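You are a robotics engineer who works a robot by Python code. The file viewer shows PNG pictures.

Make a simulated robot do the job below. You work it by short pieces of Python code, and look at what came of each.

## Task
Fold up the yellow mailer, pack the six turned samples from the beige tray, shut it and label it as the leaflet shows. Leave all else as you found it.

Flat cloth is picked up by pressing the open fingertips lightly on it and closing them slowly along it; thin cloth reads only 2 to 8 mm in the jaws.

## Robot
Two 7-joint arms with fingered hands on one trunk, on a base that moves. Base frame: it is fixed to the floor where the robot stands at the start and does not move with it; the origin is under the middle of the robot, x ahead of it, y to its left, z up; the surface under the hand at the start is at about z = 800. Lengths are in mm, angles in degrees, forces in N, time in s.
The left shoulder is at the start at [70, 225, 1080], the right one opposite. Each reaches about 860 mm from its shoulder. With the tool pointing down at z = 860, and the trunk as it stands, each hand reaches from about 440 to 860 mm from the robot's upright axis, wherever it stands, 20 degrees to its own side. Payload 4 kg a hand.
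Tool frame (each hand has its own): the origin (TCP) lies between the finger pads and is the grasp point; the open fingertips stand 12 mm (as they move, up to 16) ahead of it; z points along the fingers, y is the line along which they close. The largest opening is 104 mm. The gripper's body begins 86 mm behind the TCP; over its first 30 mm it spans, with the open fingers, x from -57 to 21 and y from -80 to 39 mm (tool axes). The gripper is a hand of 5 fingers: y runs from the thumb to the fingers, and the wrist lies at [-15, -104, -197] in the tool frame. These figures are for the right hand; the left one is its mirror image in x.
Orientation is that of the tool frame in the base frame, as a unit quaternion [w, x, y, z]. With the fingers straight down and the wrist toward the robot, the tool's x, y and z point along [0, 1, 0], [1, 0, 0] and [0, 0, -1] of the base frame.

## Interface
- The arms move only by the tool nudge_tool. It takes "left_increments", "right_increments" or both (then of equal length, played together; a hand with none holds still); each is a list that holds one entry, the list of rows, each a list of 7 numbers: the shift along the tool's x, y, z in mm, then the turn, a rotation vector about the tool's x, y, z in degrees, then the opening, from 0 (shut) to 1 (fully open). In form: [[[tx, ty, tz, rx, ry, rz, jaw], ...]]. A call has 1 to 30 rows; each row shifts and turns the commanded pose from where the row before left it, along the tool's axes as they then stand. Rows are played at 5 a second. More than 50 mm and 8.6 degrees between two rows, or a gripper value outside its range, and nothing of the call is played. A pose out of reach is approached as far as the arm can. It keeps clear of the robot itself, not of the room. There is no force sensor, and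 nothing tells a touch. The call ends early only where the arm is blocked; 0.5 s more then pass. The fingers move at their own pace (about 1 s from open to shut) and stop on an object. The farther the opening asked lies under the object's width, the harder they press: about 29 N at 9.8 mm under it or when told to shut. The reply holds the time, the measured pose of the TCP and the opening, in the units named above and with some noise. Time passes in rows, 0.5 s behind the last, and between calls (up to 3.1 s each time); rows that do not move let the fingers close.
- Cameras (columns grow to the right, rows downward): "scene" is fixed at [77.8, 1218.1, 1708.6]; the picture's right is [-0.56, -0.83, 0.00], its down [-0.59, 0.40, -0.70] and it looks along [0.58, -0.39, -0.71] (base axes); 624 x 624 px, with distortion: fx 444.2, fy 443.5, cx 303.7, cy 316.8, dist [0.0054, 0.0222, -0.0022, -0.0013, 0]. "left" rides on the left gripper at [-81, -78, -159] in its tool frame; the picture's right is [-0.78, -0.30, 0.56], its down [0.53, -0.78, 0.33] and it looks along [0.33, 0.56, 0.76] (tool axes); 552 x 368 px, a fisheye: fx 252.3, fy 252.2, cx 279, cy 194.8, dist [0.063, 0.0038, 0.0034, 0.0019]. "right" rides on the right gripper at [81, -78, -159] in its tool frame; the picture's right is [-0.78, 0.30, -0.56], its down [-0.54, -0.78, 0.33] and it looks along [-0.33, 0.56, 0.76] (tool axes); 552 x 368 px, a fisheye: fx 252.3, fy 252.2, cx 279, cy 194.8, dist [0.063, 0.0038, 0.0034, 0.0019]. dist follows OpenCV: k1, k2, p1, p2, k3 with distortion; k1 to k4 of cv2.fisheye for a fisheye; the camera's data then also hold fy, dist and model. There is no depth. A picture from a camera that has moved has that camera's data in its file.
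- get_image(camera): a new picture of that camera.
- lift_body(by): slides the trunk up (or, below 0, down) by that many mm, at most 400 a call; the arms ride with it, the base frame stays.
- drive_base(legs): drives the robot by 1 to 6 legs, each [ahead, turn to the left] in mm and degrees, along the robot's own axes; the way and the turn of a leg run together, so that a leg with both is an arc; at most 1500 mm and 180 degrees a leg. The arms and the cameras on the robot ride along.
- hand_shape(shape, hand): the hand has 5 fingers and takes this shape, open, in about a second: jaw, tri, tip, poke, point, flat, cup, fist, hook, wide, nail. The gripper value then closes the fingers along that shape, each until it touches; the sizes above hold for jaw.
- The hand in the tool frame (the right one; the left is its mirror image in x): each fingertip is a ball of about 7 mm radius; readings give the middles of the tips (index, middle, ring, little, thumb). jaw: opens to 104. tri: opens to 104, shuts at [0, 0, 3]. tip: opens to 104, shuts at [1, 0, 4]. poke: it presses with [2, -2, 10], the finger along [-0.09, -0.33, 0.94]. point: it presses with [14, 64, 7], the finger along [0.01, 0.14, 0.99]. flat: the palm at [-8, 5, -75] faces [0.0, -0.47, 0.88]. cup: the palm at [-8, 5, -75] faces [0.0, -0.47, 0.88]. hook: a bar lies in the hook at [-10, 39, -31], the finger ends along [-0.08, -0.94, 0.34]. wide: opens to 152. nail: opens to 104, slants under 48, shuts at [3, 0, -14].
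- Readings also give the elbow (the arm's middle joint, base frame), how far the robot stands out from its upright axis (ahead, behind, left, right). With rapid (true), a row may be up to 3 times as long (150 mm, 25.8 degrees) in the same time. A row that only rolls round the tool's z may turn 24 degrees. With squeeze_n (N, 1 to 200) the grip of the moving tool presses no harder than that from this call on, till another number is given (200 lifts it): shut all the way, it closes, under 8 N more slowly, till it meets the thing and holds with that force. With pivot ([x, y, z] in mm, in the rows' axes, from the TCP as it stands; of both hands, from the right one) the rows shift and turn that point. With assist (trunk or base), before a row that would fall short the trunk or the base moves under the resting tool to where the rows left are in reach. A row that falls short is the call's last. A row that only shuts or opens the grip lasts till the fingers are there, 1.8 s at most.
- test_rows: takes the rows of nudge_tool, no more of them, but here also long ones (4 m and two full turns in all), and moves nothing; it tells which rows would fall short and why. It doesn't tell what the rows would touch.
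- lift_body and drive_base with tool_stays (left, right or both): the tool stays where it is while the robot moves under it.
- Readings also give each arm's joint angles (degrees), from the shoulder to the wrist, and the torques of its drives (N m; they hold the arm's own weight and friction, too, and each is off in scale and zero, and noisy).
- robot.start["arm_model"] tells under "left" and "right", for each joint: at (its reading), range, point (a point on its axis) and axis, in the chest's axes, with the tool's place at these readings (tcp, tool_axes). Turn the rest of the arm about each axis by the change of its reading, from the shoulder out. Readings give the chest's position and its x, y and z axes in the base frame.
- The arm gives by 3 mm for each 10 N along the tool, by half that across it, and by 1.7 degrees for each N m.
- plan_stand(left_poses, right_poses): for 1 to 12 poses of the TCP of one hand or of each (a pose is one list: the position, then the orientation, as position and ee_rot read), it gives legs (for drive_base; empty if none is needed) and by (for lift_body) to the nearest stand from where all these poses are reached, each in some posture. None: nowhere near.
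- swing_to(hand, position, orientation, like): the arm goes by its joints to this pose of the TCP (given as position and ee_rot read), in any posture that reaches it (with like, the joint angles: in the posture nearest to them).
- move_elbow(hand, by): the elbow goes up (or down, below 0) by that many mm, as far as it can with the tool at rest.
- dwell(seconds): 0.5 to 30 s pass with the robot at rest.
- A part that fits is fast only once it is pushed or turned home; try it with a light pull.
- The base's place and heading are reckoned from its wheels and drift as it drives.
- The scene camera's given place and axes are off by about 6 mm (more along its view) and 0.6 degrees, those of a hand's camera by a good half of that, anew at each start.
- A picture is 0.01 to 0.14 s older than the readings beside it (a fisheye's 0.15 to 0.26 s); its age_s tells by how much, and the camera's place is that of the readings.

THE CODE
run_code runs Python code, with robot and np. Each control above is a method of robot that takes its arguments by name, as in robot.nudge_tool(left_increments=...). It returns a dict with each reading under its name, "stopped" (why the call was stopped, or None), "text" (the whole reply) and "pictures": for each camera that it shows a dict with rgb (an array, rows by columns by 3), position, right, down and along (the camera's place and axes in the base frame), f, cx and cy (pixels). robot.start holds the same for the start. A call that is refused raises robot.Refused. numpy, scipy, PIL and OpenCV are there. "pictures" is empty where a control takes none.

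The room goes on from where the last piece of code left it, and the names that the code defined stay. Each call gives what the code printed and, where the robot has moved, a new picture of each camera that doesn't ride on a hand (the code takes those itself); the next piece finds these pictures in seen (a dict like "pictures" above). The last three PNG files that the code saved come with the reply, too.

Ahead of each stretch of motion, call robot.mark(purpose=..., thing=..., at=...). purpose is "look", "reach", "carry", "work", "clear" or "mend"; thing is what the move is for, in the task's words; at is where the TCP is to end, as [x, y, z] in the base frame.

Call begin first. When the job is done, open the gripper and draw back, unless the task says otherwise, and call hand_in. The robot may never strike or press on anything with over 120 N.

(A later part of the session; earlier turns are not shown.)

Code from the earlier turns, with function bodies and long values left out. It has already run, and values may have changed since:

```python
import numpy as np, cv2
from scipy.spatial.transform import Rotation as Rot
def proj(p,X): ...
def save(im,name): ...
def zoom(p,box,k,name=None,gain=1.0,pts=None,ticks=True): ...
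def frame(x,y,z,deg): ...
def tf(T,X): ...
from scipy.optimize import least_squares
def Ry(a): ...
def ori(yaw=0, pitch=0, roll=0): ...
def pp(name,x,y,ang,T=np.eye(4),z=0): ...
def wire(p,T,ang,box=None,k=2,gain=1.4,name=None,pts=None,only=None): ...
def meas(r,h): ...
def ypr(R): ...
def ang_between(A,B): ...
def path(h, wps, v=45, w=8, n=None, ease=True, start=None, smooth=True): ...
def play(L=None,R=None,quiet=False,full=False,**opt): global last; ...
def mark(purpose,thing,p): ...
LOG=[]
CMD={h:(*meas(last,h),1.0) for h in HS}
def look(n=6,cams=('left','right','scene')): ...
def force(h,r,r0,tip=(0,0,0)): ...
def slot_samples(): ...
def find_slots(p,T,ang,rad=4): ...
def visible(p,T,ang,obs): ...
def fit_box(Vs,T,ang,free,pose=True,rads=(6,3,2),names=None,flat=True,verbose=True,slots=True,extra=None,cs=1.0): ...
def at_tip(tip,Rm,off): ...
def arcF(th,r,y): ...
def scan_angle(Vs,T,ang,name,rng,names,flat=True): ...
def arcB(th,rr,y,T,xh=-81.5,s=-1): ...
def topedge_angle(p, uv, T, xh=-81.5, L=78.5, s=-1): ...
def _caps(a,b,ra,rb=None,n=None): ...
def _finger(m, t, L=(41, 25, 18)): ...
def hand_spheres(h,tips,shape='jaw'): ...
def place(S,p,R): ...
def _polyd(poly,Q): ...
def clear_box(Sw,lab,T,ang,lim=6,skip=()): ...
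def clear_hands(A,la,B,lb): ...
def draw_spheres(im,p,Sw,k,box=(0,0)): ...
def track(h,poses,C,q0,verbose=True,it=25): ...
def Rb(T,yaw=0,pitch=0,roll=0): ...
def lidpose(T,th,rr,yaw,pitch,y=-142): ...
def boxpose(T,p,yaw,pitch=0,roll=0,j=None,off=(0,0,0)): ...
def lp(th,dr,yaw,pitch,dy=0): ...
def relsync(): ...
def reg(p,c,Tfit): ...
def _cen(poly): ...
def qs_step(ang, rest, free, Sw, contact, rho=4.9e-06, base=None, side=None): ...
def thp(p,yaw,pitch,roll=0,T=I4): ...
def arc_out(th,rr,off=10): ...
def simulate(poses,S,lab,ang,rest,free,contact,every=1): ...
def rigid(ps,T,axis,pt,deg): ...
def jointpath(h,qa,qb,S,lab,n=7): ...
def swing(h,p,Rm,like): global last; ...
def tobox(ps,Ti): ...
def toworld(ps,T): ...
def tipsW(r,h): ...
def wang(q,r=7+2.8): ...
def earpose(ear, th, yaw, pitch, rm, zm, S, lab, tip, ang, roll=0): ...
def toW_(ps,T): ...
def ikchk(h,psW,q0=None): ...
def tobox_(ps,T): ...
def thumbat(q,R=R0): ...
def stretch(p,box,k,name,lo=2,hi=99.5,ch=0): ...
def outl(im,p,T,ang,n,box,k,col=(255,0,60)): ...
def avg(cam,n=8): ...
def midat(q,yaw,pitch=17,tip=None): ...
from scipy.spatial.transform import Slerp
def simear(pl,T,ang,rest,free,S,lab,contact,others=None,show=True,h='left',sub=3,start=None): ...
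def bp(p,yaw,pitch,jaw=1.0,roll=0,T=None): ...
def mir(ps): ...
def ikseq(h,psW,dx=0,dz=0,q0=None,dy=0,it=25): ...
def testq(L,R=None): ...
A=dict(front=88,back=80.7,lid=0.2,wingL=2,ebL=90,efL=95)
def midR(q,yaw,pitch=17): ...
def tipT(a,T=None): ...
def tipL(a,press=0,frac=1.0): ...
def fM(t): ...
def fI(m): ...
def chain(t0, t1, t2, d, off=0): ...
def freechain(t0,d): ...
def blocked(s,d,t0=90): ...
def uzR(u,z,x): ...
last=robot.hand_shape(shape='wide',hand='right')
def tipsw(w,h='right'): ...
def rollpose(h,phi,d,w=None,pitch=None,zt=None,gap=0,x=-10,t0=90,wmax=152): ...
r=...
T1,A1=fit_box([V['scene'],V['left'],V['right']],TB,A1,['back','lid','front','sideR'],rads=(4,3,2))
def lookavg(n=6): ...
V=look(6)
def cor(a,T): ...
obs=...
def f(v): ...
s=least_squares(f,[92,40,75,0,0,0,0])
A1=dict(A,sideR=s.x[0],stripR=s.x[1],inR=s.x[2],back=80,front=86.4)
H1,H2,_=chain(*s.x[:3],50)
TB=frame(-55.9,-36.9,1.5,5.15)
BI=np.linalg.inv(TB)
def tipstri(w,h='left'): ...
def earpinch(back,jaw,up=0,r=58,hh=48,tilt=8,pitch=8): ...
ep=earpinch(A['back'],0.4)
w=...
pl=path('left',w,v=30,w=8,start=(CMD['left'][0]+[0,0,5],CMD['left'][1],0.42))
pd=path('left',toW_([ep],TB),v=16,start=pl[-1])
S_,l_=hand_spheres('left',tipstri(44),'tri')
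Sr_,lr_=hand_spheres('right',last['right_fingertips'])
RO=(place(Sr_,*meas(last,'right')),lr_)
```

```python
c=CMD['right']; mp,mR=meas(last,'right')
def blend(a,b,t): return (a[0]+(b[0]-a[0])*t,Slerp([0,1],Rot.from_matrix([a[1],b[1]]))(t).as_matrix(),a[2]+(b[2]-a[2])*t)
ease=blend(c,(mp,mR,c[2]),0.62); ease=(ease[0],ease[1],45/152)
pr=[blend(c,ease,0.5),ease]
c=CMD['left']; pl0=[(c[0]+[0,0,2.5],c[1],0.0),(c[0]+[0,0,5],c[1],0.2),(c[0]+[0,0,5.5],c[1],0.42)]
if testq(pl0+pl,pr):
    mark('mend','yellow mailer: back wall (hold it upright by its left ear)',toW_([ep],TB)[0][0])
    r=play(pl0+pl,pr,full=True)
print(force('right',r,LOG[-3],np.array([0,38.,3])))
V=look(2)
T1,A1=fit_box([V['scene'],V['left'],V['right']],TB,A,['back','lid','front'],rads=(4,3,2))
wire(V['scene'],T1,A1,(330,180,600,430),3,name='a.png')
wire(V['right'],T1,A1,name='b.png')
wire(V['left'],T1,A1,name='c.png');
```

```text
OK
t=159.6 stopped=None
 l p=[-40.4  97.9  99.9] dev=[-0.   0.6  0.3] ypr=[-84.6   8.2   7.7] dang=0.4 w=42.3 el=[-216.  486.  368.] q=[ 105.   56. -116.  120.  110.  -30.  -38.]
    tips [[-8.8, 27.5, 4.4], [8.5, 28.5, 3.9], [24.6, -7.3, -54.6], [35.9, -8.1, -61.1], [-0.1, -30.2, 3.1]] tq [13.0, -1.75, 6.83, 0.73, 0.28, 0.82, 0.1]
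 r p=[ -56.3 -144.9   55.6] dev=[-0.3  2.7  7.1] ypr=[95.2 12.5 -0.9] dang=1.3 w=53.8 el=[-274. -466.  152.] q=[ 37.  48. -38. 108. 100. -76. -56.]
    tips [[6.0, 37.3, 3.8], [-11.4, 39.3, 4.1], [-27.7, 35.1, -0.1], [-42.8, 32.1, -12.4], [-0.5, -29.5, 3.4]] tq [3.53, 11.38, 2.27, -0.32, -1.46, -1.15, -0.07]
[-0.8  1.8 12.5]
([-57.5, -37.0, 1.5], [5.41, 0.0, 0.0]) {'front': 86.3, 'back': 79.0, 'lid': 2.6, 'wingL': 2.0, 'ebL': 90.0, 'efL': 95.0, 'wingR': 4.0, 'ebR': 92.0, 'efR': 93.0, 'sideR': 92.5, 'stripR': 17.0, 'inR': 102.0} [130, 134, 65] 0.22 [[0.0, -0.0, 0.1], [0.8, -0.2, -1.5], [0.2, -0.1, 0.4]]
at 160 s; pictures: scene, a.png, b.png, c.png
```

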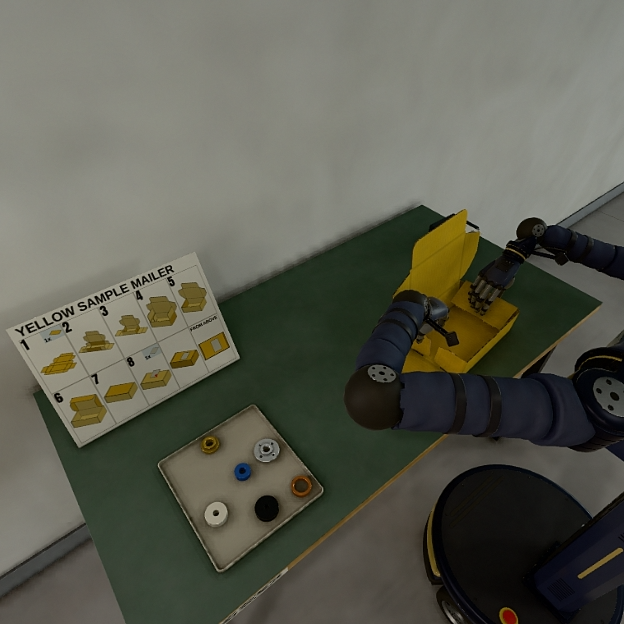

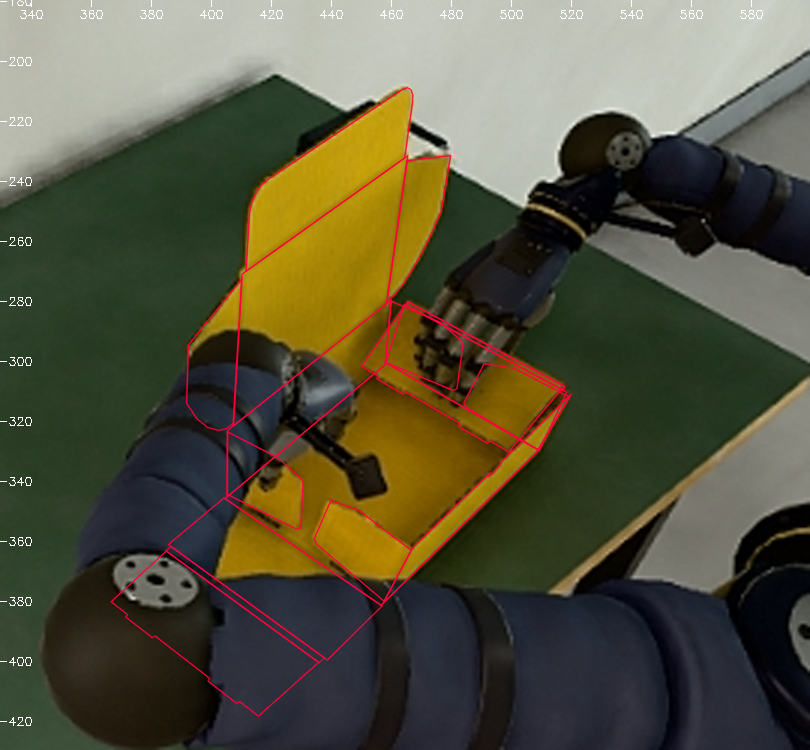

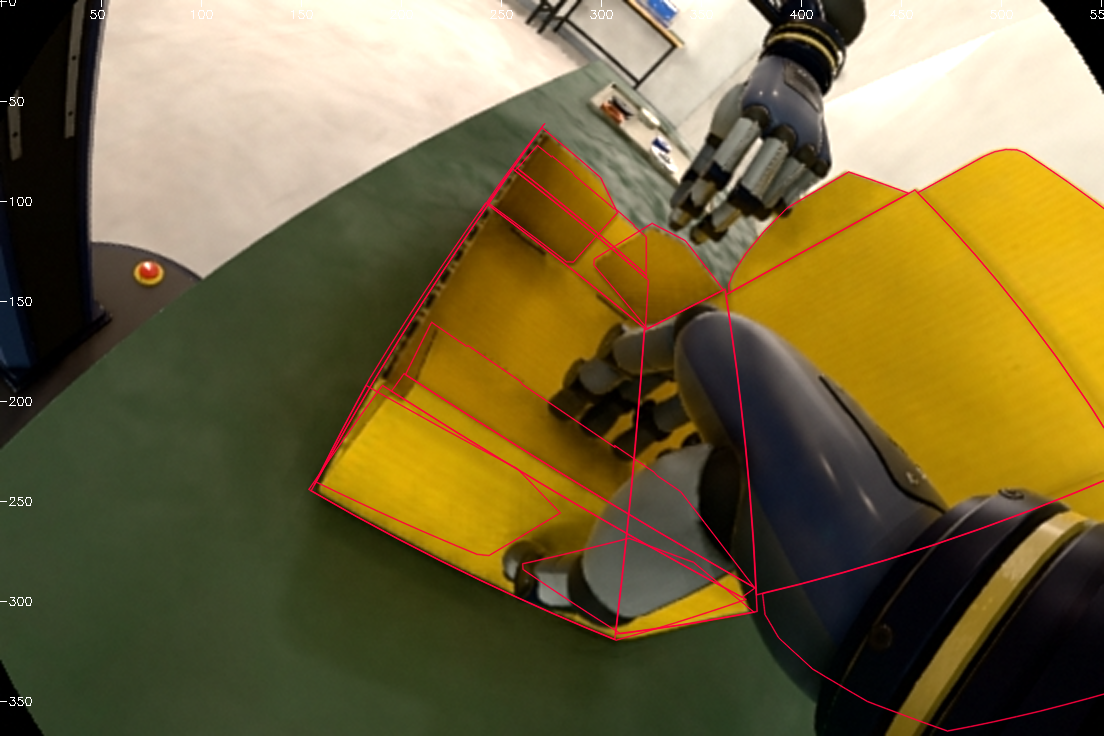

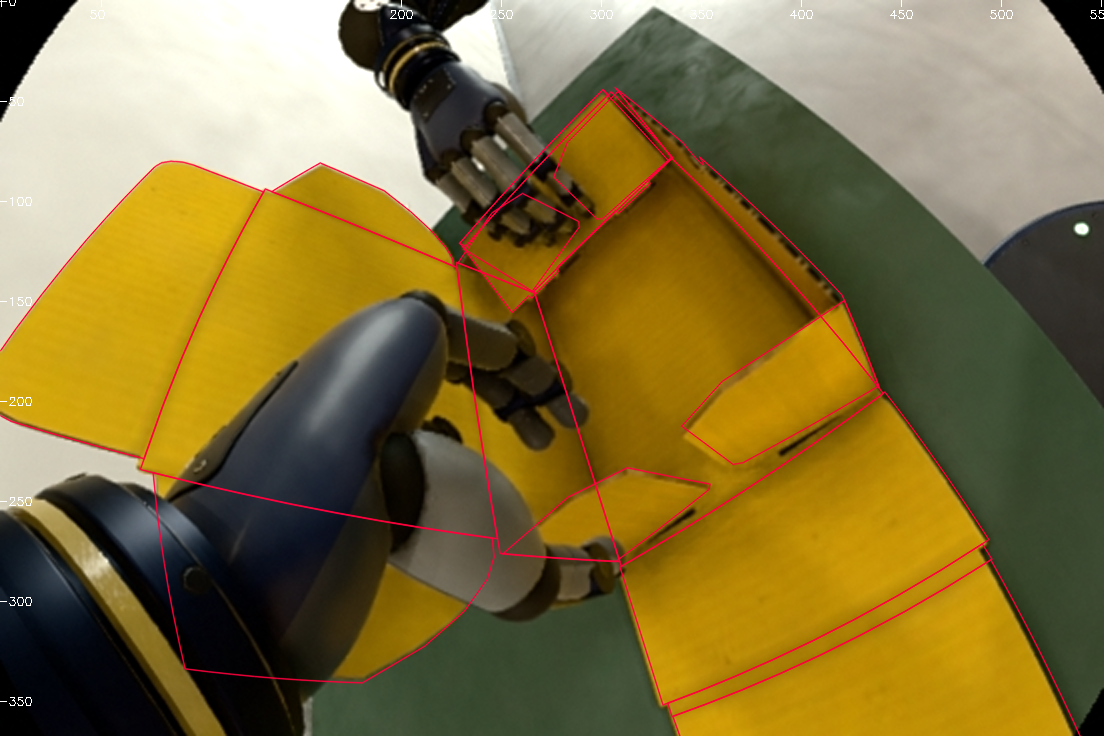

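```python
TB=frame(-56.5,-37.0,1.5,5.3); BI=np.linalg.inv(TB); A.update(back=79.8,lid=1.5)
def split(phi,t0=90,r1=15,r2=65):
    from scipy.optimize import brentq
    s=phi-t0
    f=lambda M:(max(r1+M,fI(M)) , max(r2+M,fI(M)))
    M=brentq(lambda M:sum(f(M))-s,-30,60); return (t0,*f(M))
def rollpose(h,phi,d,w=None,pitch=None,zt=None,gap=0,x=-10,t0=90,wmax=152,r1=0,r2=0):
    s=-1 if h=='right' else 1
    st_=split(phi,t0,r1,r2); f=chain(*st_,d,9.8)[2]
    if w is None:
        th=np.array([-9.8-gap,zt]); v=f-th; w=np.hypot(*v)-15; pitch=np.degrees(np.arctan2(v[1],v[0]))
    R=ori(-s*90,pitch,0); tp=tipsw(w,h); q=np.array([x,s*(129.5-f[0]),f[1]])-R@(tp[1]*[0,1,1])
    return (q,R,min(w/wmax,1.0)),st_,w,pitch
rel,st_,w_,pt=rollpose('right',194,52,zt=49,gap=2,t0=88,r1=15,r2=65); print(np.round(rel[0]),st_,w_,pt)
pd=path('left',toW_([earpinch(A['back'],0.3)],TB),v=16); pd+=[(pd[-1][0],pd[-1][1],0.0)]
if testq(pd):
    r=play(pd,None,squeeze_n=29,full=True)
    pr=path('right',toW_([rel],TB),n=5)
    pl=[CMD['left']]*4+toW_([earpinch(b,0.0) for b in (80.8,83,85.7,87.8,88.6)],TB)
    if testq(pl,pr): r=play(pl,pr,full=True)
V=look(3)
A1=dict(A,back=88.5,sideR=88,stripR=30,inR=76)
T1,A1=fit_box([V['scene'],V['left'],V['right']],TB,A1,['back','lid','front','sideR','inR'],rads=(8,4,3,2))
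wire(V['scene'],T1,A1,(380,200,560,400),5,name='a.png')
wire(V['right'],T1,A1,name='b.png')
wire(V['left'],T1,A1,name='c.png');
```

```text
[ -10. -111.   69.] (88, 28.000000000000004, 78.0) 57.709581021820554 26.702559469096567
OK
t=162.7 stopped=None
 l p=[-36.2  91.1  62.6] dev=[-0.3 -1.3  0.5] ypr=[-84.7   8.    7.8] dang=0.2 w=0.1 el=[-196.  473.  356.] q=[ 101.   53. -119.  118.  107.  -26.  -39.]
    tips [[-7.5, 5.2, 2.6], [9.4, 4.9, 4.7], [24.7, -7.4, -57.9], [36.2, -8.0, -64.4], [0.3, -6.5, 3.0]] tq [13.59, -1.17, 6.53, 0.93, 0.04, 0.94, 0.08]
 r p=[ -56.3 -145.    55.5] dev=[-0.3  2.6  7. ] ypr=[95.2 12.5 -0.9] dang=1.3 w=53.8 el=[-272. -466.  156.] q=[ 37.  48. -38. 108. 100. -76. -56.]
    tips [[6.0, 37.3, 3.8], [-11.4, 39.3, 4.1], [-27.7, 35.1, -0.1], [-42.8, 32.1, -12.4], [-0.5, -29.5, 3.4]] tq [3.66, 11.17, 2.31, -0.39, -1.38, -1.12, -0.07]
OK
t=165.1 stopped=None
 l p=[-43.7  90.9  53.2] dev=[ 0.8 -0.7 -0.7] ypr=[-84.7   7.8  16.8] dang=0.2 w=0.1 el=[-206.  478.  353.] q=[ 101.   55. -122.  125.   78.  -20.  -18.]
    tips [[-7.9, 5.0, 3.8], [8.4, 3.7, 4.3], [24.8, -4.3, -66.0], [37.1, -5.8, -71.2], [-0.9, -6.9, 2.6]] tq [12.21, -1.64, 5.98, 1.72, 0.2, 0.99, 0.08]
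 r p=[ -55.4 -148.1   69.8] dev=[ 0.8 -0.1 -0.4] ypr=[95.2 26.7  0.1] dang=0.1 w=52.9 el=[-294. -468.  138.] q=[ 31.  48. -31. 104. 114. -74. -65.]
    tips [[6.3, 36.0, 3.6], [-11.4, 36.2, 4.2], [-28.7, 35.6, 0.4], [-43.1, 32.9, -11.8], [0.2, -30.6, 3.6]] tq [6.72, 9.24, 6.55, 2.48, 0.71, 0.26, 0.07]
([-57.3, -33.3, 1.5], [5.44, 0.0, 0.0]) {'front': 86.0, 'back': 88.8, 'lid': 2.2, 'wingL': 2.0, 'ebL': 90.0, 'efL': 95.0, 'wingR': 4.0, 'ebR': 92.0, 'efR': 93.0, 'sideR': 84.2, 'stripR': 30.0, 'inR': 78.0} [139, 108, 96] 0.25 [[-0.1, 0.0, 0.1], [1.0, -0.1, -0.1], [-1.1, 0.1, -0.6]]
at 165 s; pictures: scene, a.png, b.png, c.png
```

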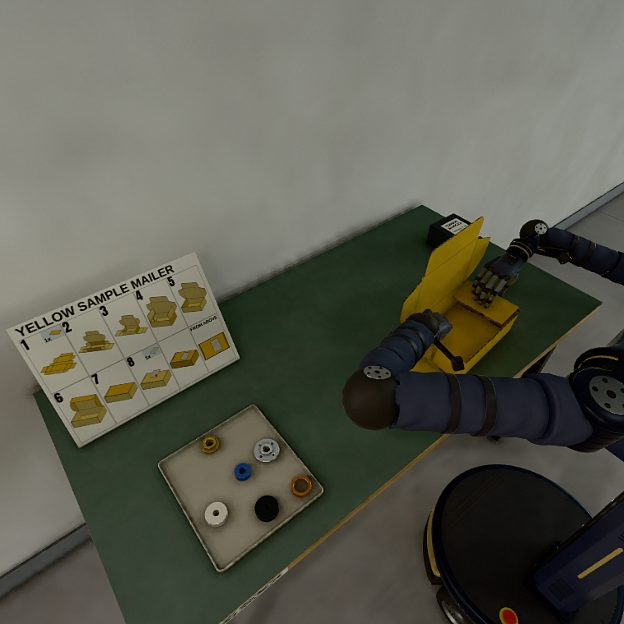

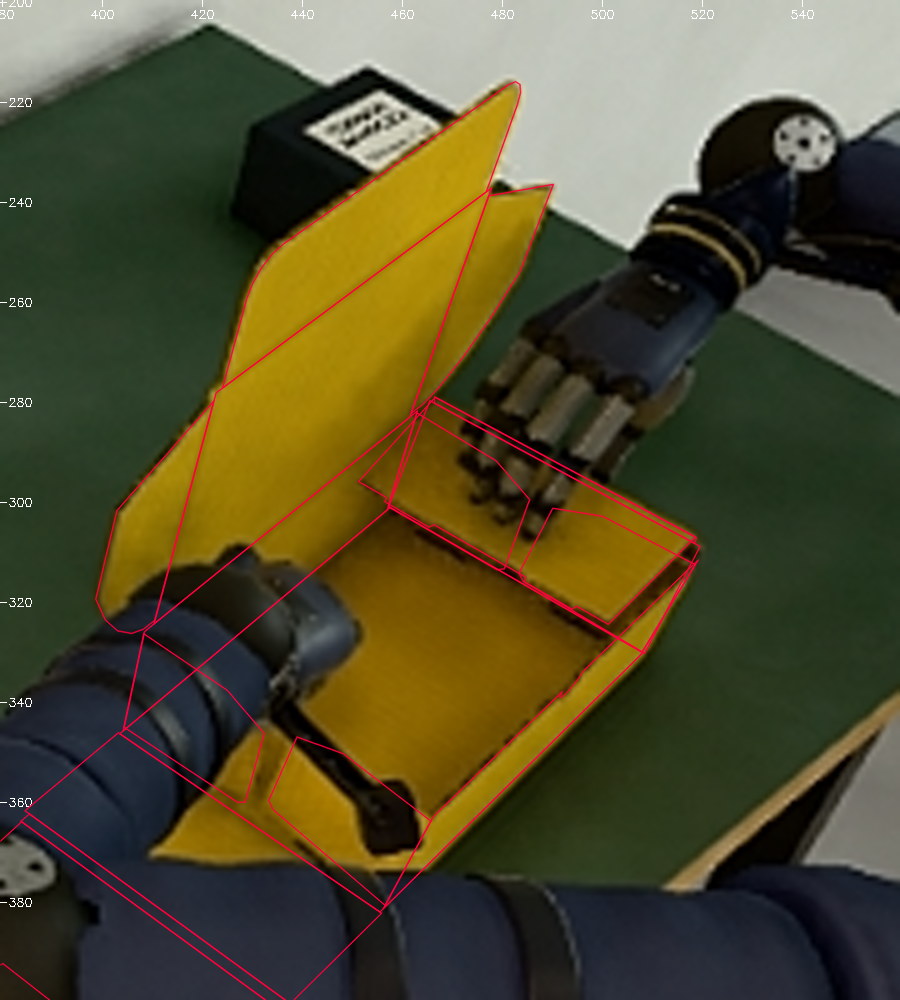

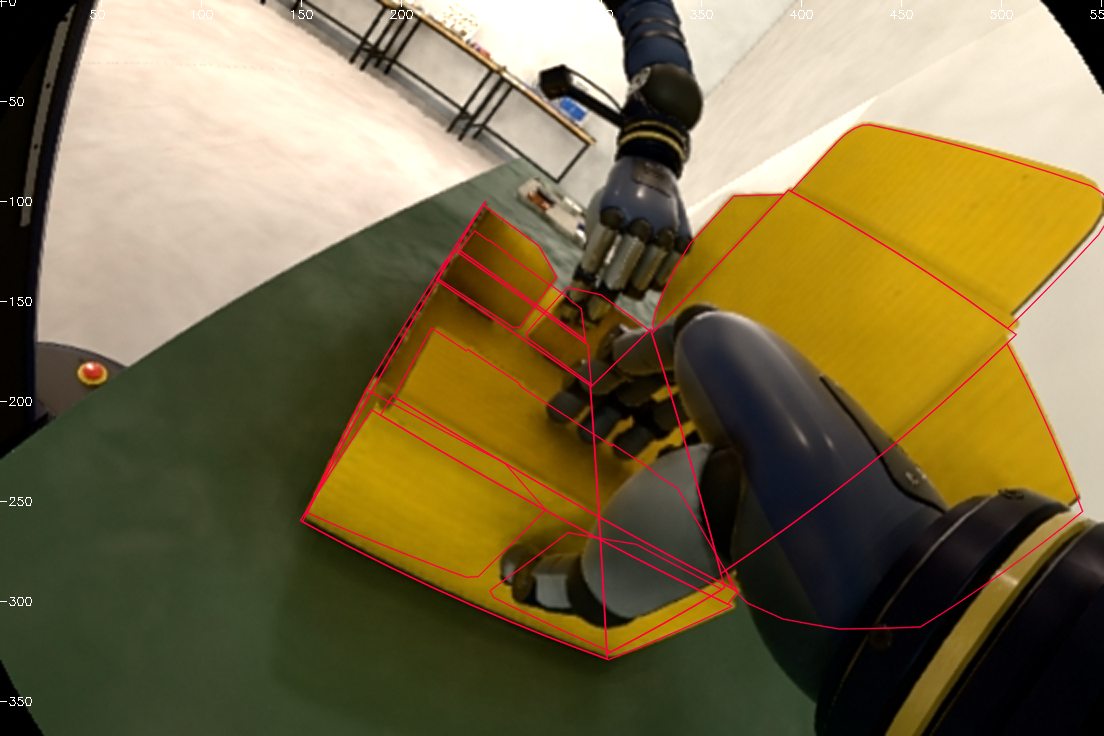

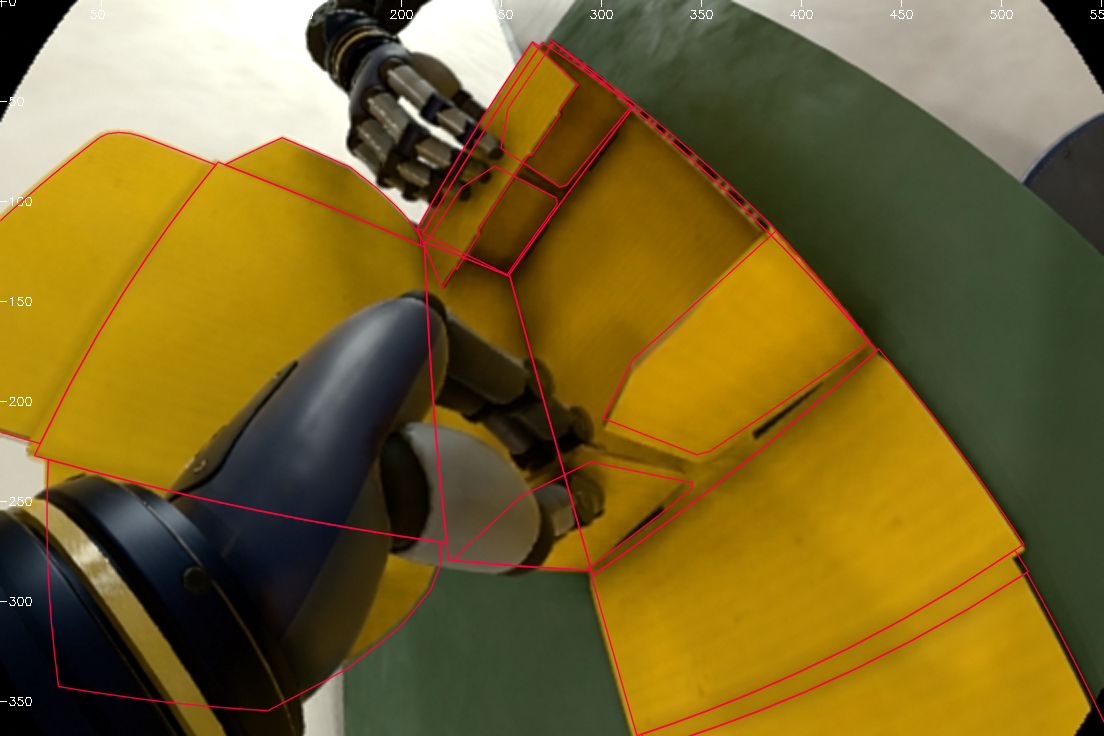

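```python
TB=T1; BI=np.linalg.inv(TB); A.update(back=88.8,lid=2,front=86)
print(np.round(tf(BI,tipsW(last,'right'))+[0,129.5,0],1)); rfree=last
SPEC=[dict(phi=199,d=51,zt=49,gap=2.5,t0=88),dict(phi=208,d=51,zt=48,gap=1.5,t0=89),dict(phi=218,d=52,zt=46,gap=0.5),dict(phi=228,d=53,zt=43),dict(phi=237,d=54,zt=39),dict(phi=244,d=55,zt=35),dict(phi=249,d=56,zt=32)]
RP=[]
for sp in SPEC:
    ps,st_,w_,pt=rollpose('right',r1=15,r2=65,**sp); RP.append(ps); print(sp['phi'],np.round(ps[0]),round(w_,1),round(pt),np.round(st_))
print(np.round(tobox_(CMD['right'],TB)[0]))
pr=toW_(RP,TB); pr[0]=(pr[0][0],pr[0][1],CMD['right'][2])
print([ (round(np.linalg.norm(b[0]-a[0])),round(ang_between(a[1],b[1]),1)) for a,b in zip([CMD['right']]+pr[:-1],pr)])
testq(None,pr)
```

```text
[[-15.2  48.9  81.3]
 [  2.5  49.2  80.8]
 [ 19.8  46.9  83.9]
 [ 34.2  39.   93.5]
 [ -9.4 -10.7  51.3]]
199 [ -10. -111.   67.] 55.3 24 [88. 31. 80.]
208 [ -10. -110.   62.] 51.8 18 [89. 34. 84.]
218 [ -10. -110.   57.] 48.2 12 [90. 39. 89.]
228 [ -10. -111.   50.] 43.1 7 [90. 47. 91.]
237 [ -10. -113.   45.] 38.3 4 [90. 54. 92.]
244 [ -10. -115.   40.] 33.8 2 [90. 60. 94.]
249 [ -10. -117.   36.] 30.3 1 [90. 64. 94.]
[ -10. -114.   69.]
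[(4, np.float64(3.0)), (5, np.float64(5.4)), (6, np.float64(5.9)), (6, np.float64(5.1)), (6, np.float64(3.5)), (5, np.float64(1.7)), (4, np.float64(1.2))]
OK
at 165 s; pictures: scene
```

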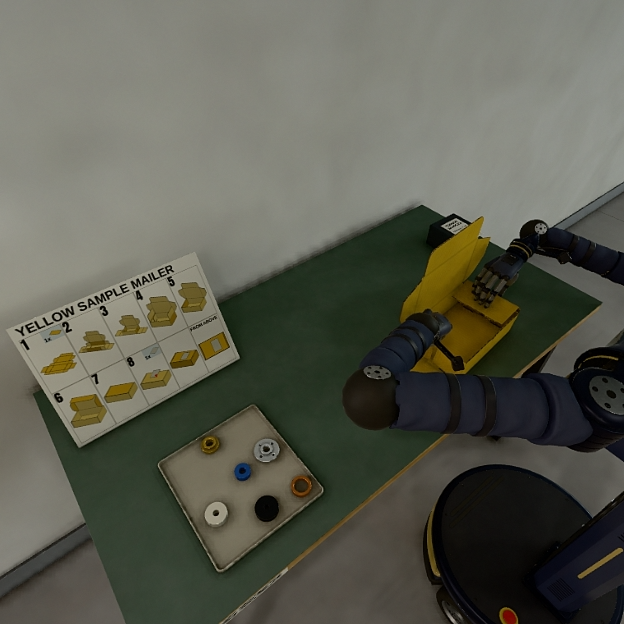

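```python
mark('work','yellow mailer: right inner wall',tf(TB,[-10,-126,24]))
r=play(None,pr,full=True); print(force('right',r,rfree,np.array([0,25.,3])),force('left',r,rfree,np.zeros(3)))
V=look(3)
A1=dict(A,sideR=90,stripR=64,inR=94)
T1,A1=fit_box([V['scene'],V['left'],V['right']],TB,A1,['back','lid','front','sideR'],rads=(6,4,3,2))
print(np.round(tf(np.linalg.inv(T1),tipsW(last,'right'))+[0,129.5,0],1))
wire(V['scene'],T1,A1,(420,250,540,370),8,name='a.png',only=['sideR','stripR','inR'])
wire(V['right'],T1,A1,(130,100,430,350),3,name='b.png',only=['sideR','stripR','inR','front'])
zoom(V['left'],(170,0,370,180),5,'c.png',1.5);
```

```text
t=167.3 stopped=None
 l p=[-44.5  89.5  56.2] dev=[ 0.  -2.1  2.3] ypr=[-84.7   7.8  16.8] dang=0.2 w=0.1 el=[-208.  480.  353.] q=[ 101.   55. -122.  125.   78.  -20.  -18.]
    tips [[-7.9, 5.0, 3.8], [9.4, 5.0, 4.0], [24.8, -4.3, -66.0], [37.1, -5.8, -71.2], [-0.9, -6.9, 2.6]] tq [13.37, -0.78, 6.39, 1.35, 0.01, 0.91, 0.1]
 r p=[ -56.5 -150.6   38.7] dev=[-0.3 -0.2  1. ] ypr=[95.6  1.   0.1] dang=0.3 w=33.0 el=[-254. -459.  156.] q=[ 42.  46. -44. 110.  91. -81. -48.]
    tips [[6.0, 26.6, 4.3], [-10.9, 26.2, 3.9], [-27.9, 23.9, -0.1], [-42.7, 25.1, -11.8], [1.9, -18.4, 2.8]] tq [6.91, 7.69, 6.18, 1.71, 0.22, 0.17, 0.0]
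[-1.3 -0.3  2.5] [ 0.1 -2.7 -2.8]
([-57.8, -32.0, 1.5], [5.52, 0.0, 0.0]) {'front': 86.6, 'back': 88.7, 'lid': 1.8, 'wingL': 2.0, 'ebL': 90.0, 'efL': 95.0, 'wingR': 4.0, 'ebR': 92.0, 'efR': 93.0, 'sideR': 90.2, 'stripR': 64.0, 'inR': 94.0} [116, 81, 64] 0.24 [[-0.1, -0.0, 0.1], [1.6, 0.2, -0.7], [-1.9, -0.2, -1.4]]
[[-16.2  38.   33.4]
 [  0.7  37.6  33.8]
 [ 17.7  35.2  37.7]
 [ 32.5  36.2  49.4]
 [-12.1  -7.1  34.1]]
at 167 s; pictures: scene, a.png, b.png, c.png
```

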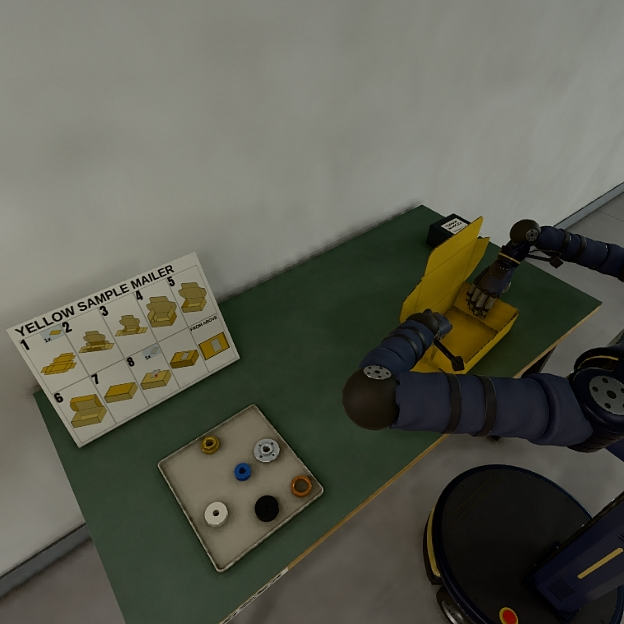

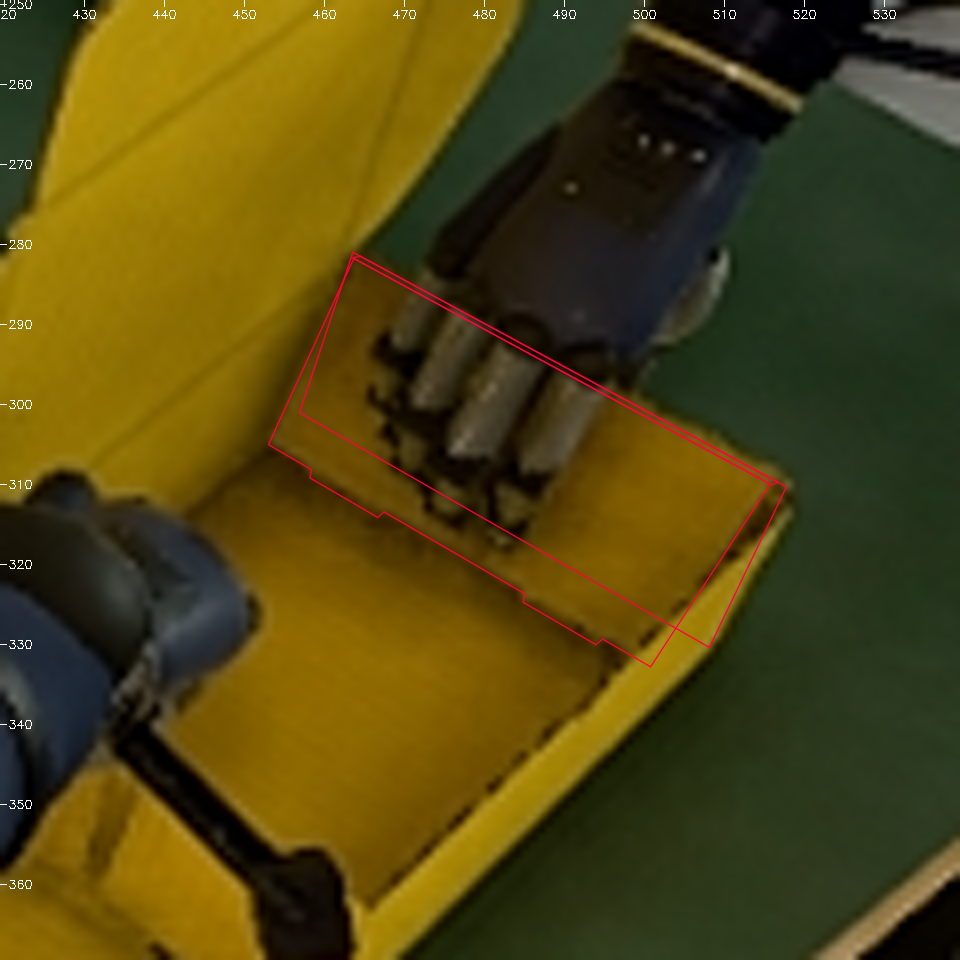

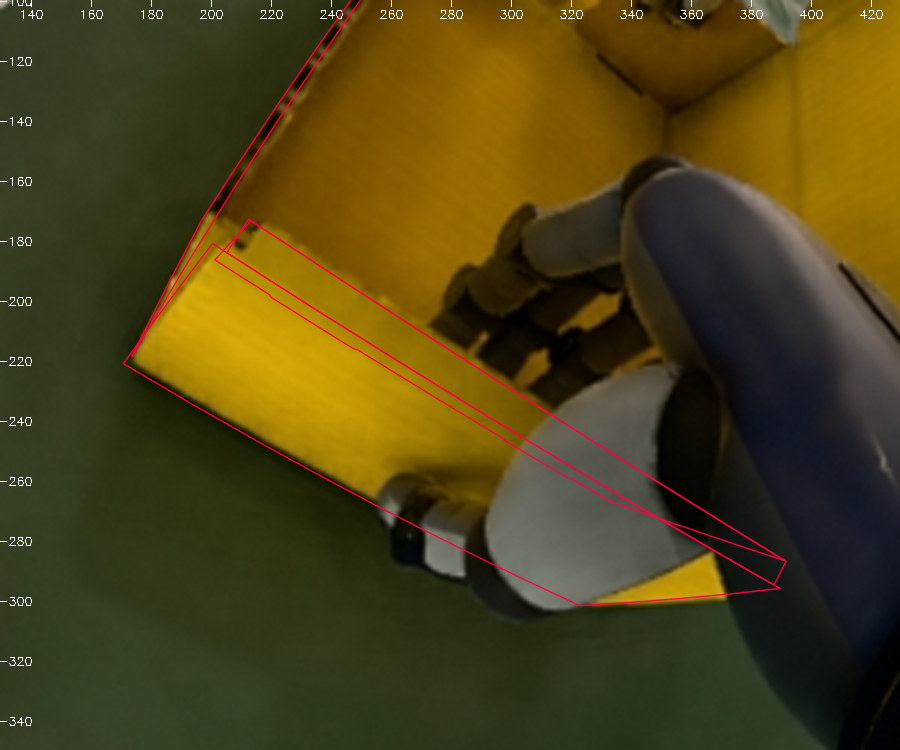

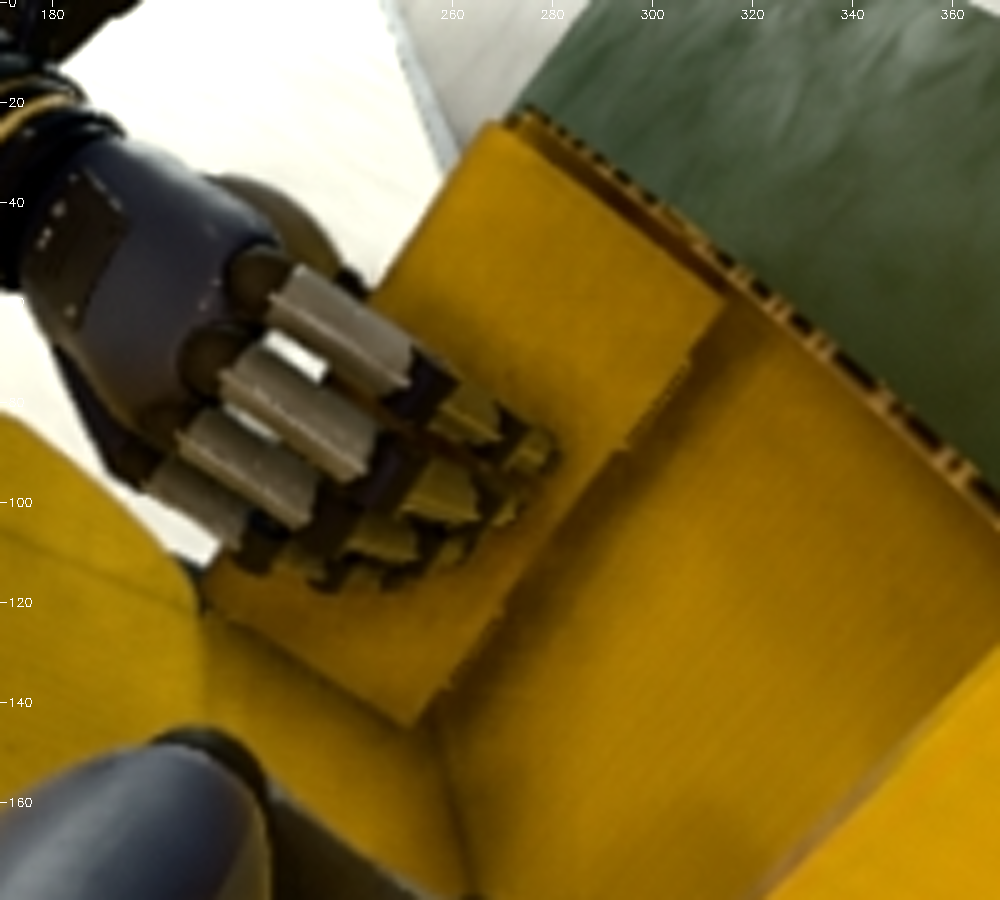

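```python
TB=T1; BI=np.linalg.inv(TB)
print(np.round(tobox_(CMD['right'],TB)[0]+[0,129.5,0],1))
def up_(u,z,pitch,w,h='right',x=-10,wmax=152):
    s=-1 if h=='right' else 1
    return bp((x,s*(129.5-u),z),-s*90,pitch,w/wmax)
pr=[up_(10,34,0,24),up_(8.3,32,-1,18),up_(6.3,30.5,-2,12),up_(4.8,30,-2,6),up_(4.6,29.5,-2,0),up_(4.6,29.5,-2,0)]
if testq(None,pr):
    r=play(None,pr,full=True); print(force('right',r,rfree,np.array([0,0.,3])),force('left',r,rfree,np.zeros(3)))
V=look(3)
A1=dict(A,sideR=90,stripR=80,inR=100)
T1,A1=fit_box([V['scene'],V['left'],V['right']],TB,A1,['back','lid','front','sideR'],rads=(4,3,2))
print(np.round(tf(np.linalg.inv(T1),tipsW(last,'right'))+[0,129.5,0],1))
zoom(V['scene'],(420,250,540,370),8,name='a.png',gain=1.7)
wire(V['right'],T1,A1,(130,100,430,350),3,name='b.png',only=['sideR','stripR','inR','front'])
zoom(V['left'],(170,0,370,180),5,'c.png',1.5);
```

```text
[-9.9 11.5 36.2]
OK
t=169.2 stopped=None
 l p=[-44.3  89.5  56.2] dev=[ 0.2 -2.   2.3] ypr=[-84.6   7.8  16.8] dang=0.2 w=0.1 el=[-206.  481.  355.] q=[ 101.   55. -122.  125.   78.  -20.  -18.]
    tips [[-8.3, 5.2, 3.4], [9.4, 5.0, 4.0], [24.8, -4.3, -66.0], [37.1, -5.8, -71.2], [-0.9, -6.9, 2.6]] tq [12.8, -1.08, 6.53, 1.93, -0.03, 1.02, 0.15]
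 r p=[ -55.  -158.6   31.3] dev=[ 0.7 -1.4  0.3] ypr=[95.7 -2.2 -0. ] dang=0.3 w=16.7 el=[-255. -457.  158.] q=[ 43.  46. -46. 110.  89. -82. -48.]
    tips [[5.6, 14.1, 2.6], [-11.0, 15.5, 3.5], [-28.5, 17.1, 0.3], [-42.1, 15.5, -12.0], [0.5, -6.0, 0.1]] tq [7.42, 5.3, 6.11, 1.83, 0.47, 0.47, 0.04]
[-1.5 -2.5  2.6] [ 0.6 -1.6 -2.5]
([-57.9, -29.5, 1.5], [5.5, 0.0, 0.0]) {'front': 85.9, 'back': 89.3, 'lid': 0.9, 'wingL': 2.0, 'ebL': 90.0, 'efL': 95.0, 'wingR': 4.0, 'ebR': 92.0, 'efR': 93.0, 'sideR': 69.3, 'stripR': 80.0, 'inR': 100.0} [124, 77, 65] 0.22 [[-0.0, -0.0, 0.1], [1.7, 1.4, 0.0], [-1.8, -0.9, -1.1]]
[[-15.1  14.6  26.7]
 [  1.5  16.   25.7]
 [ 18.9  17.8  28.9]
 [ 32.5  16.7  41.2]
 [-10.   -5.4  29.9]]
at 170 s; pictures: scene, a.png, b.png, c.png
```

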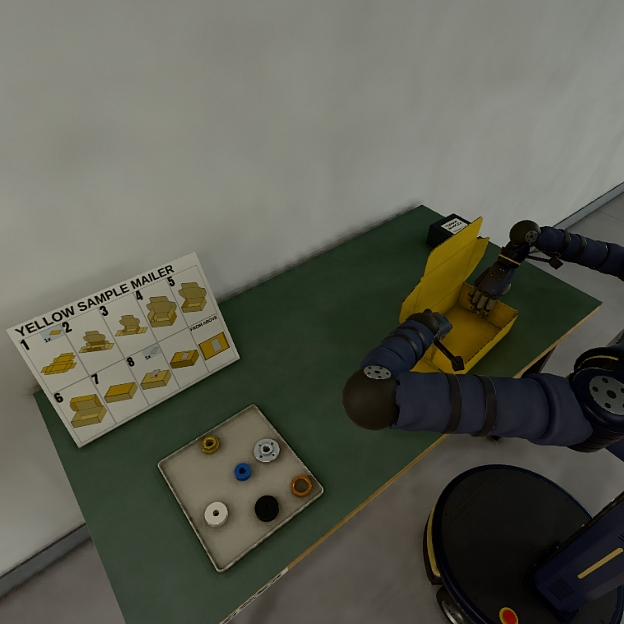

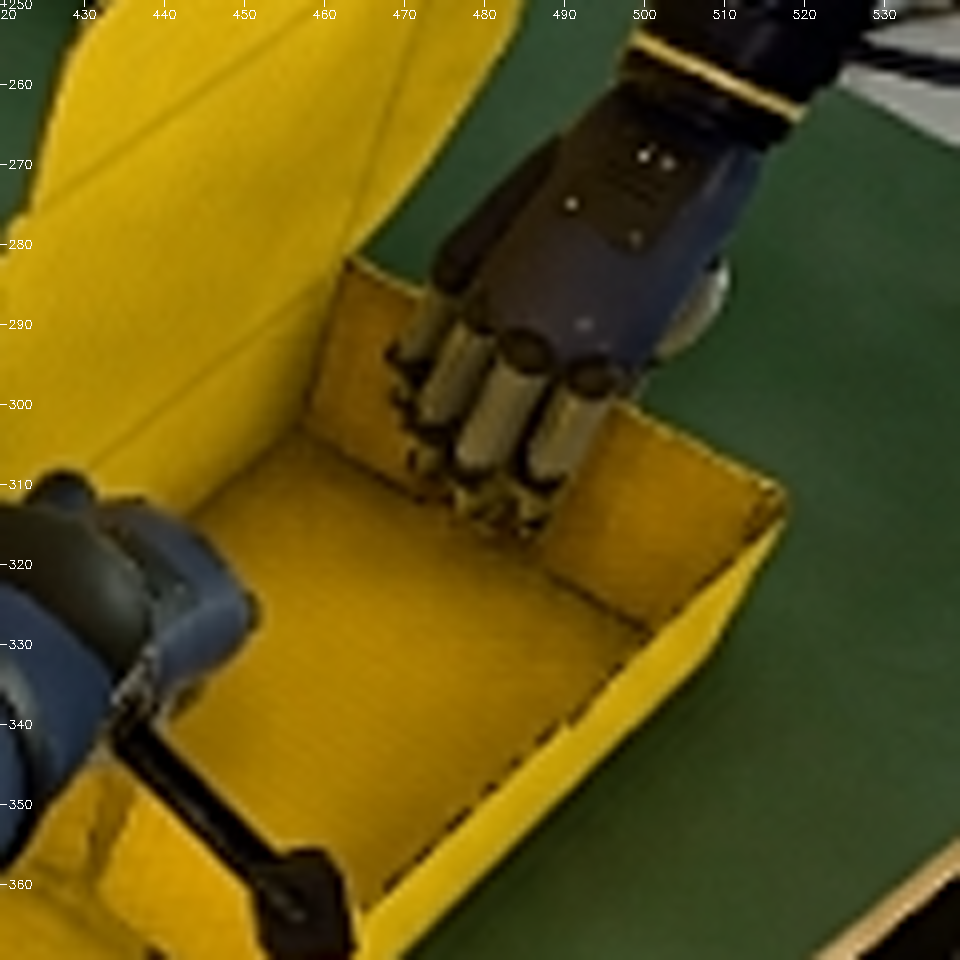

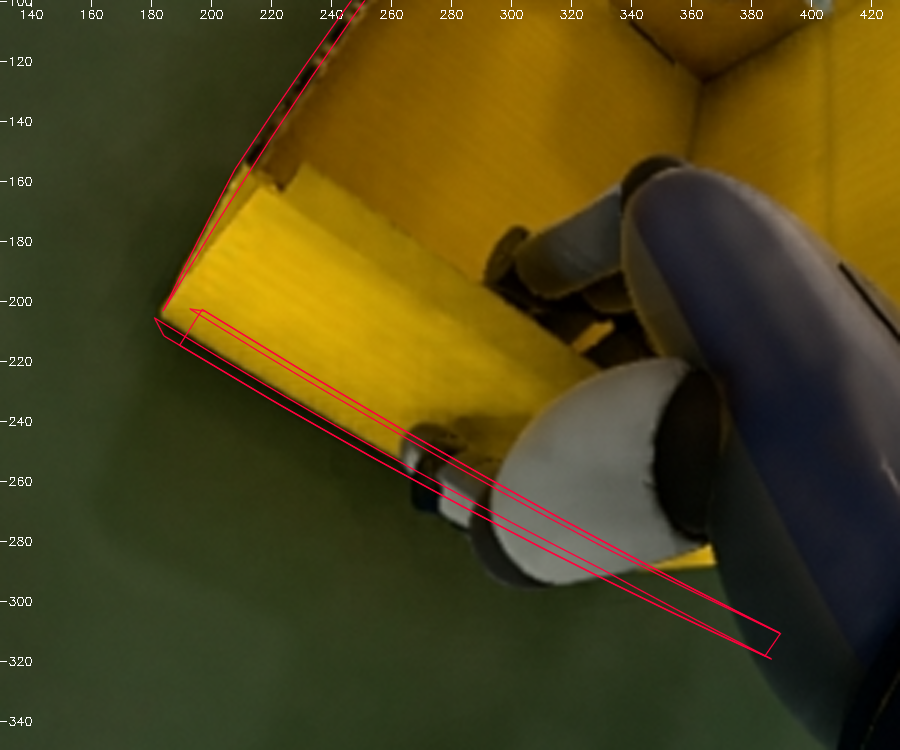

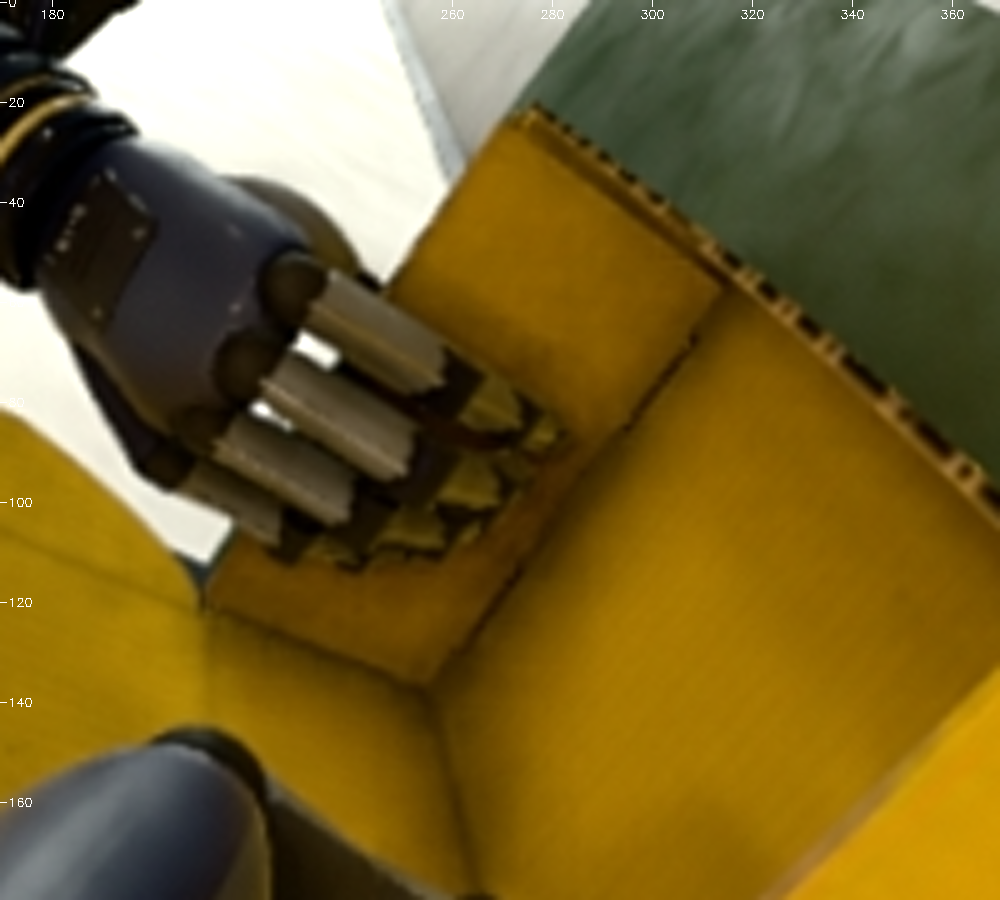

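```python
V=look(8)
A1=dict(A,sideR=91,stripR=80,inR=100)
T1,A1=fit_box([V['scene'],V['left'],V['right']],TB,A1,['back','lid','front'],rads=(4,3,2))
bx=(175,140,255,215)
im1=zoom(V['right'],bx,10,None,1.1); im2=wire(V['right'],T1,A1,bx,10,gain=1.1,only=['sideR','stripR','inR','front','efR'])
save(np.hstack([im1,im2]),'a.png')
bx=(240,10,330,145)
im1=zoom(V['left'],bx,8,None,1.7); im2=wire(V['left'],T1,A1,bx,8,gain=1.7,only=['sideR','stripR','inR'],pts=tf(T1,[[x,-123,0] for x in (-59,-26,26,59)]))
save(np.hstack([im1,im2]),'b.png')
```

```text
([-57.9, -29.5, 1.5], [5.51, 0.0, 0.0]) {'front': 85.9, 'back': 89.3, 'lid': 0.9, 'wingL': 2.0, 'ebL': 90.0, 'efL': 95.0, 'wingR': 4.0, 'ebR': 92.0, 'efR': 93.0, 'sideR': 91.0, 'stripR': 80.0, 'inR': 100.0} [125, 80, 68] 0.22 [[-0.0, -0.0, 0.1], [1.6, 1.3, 0.1], [-1.8, -1.0, -0.9]]
at 170 s; pictures: a.png, b.png
```

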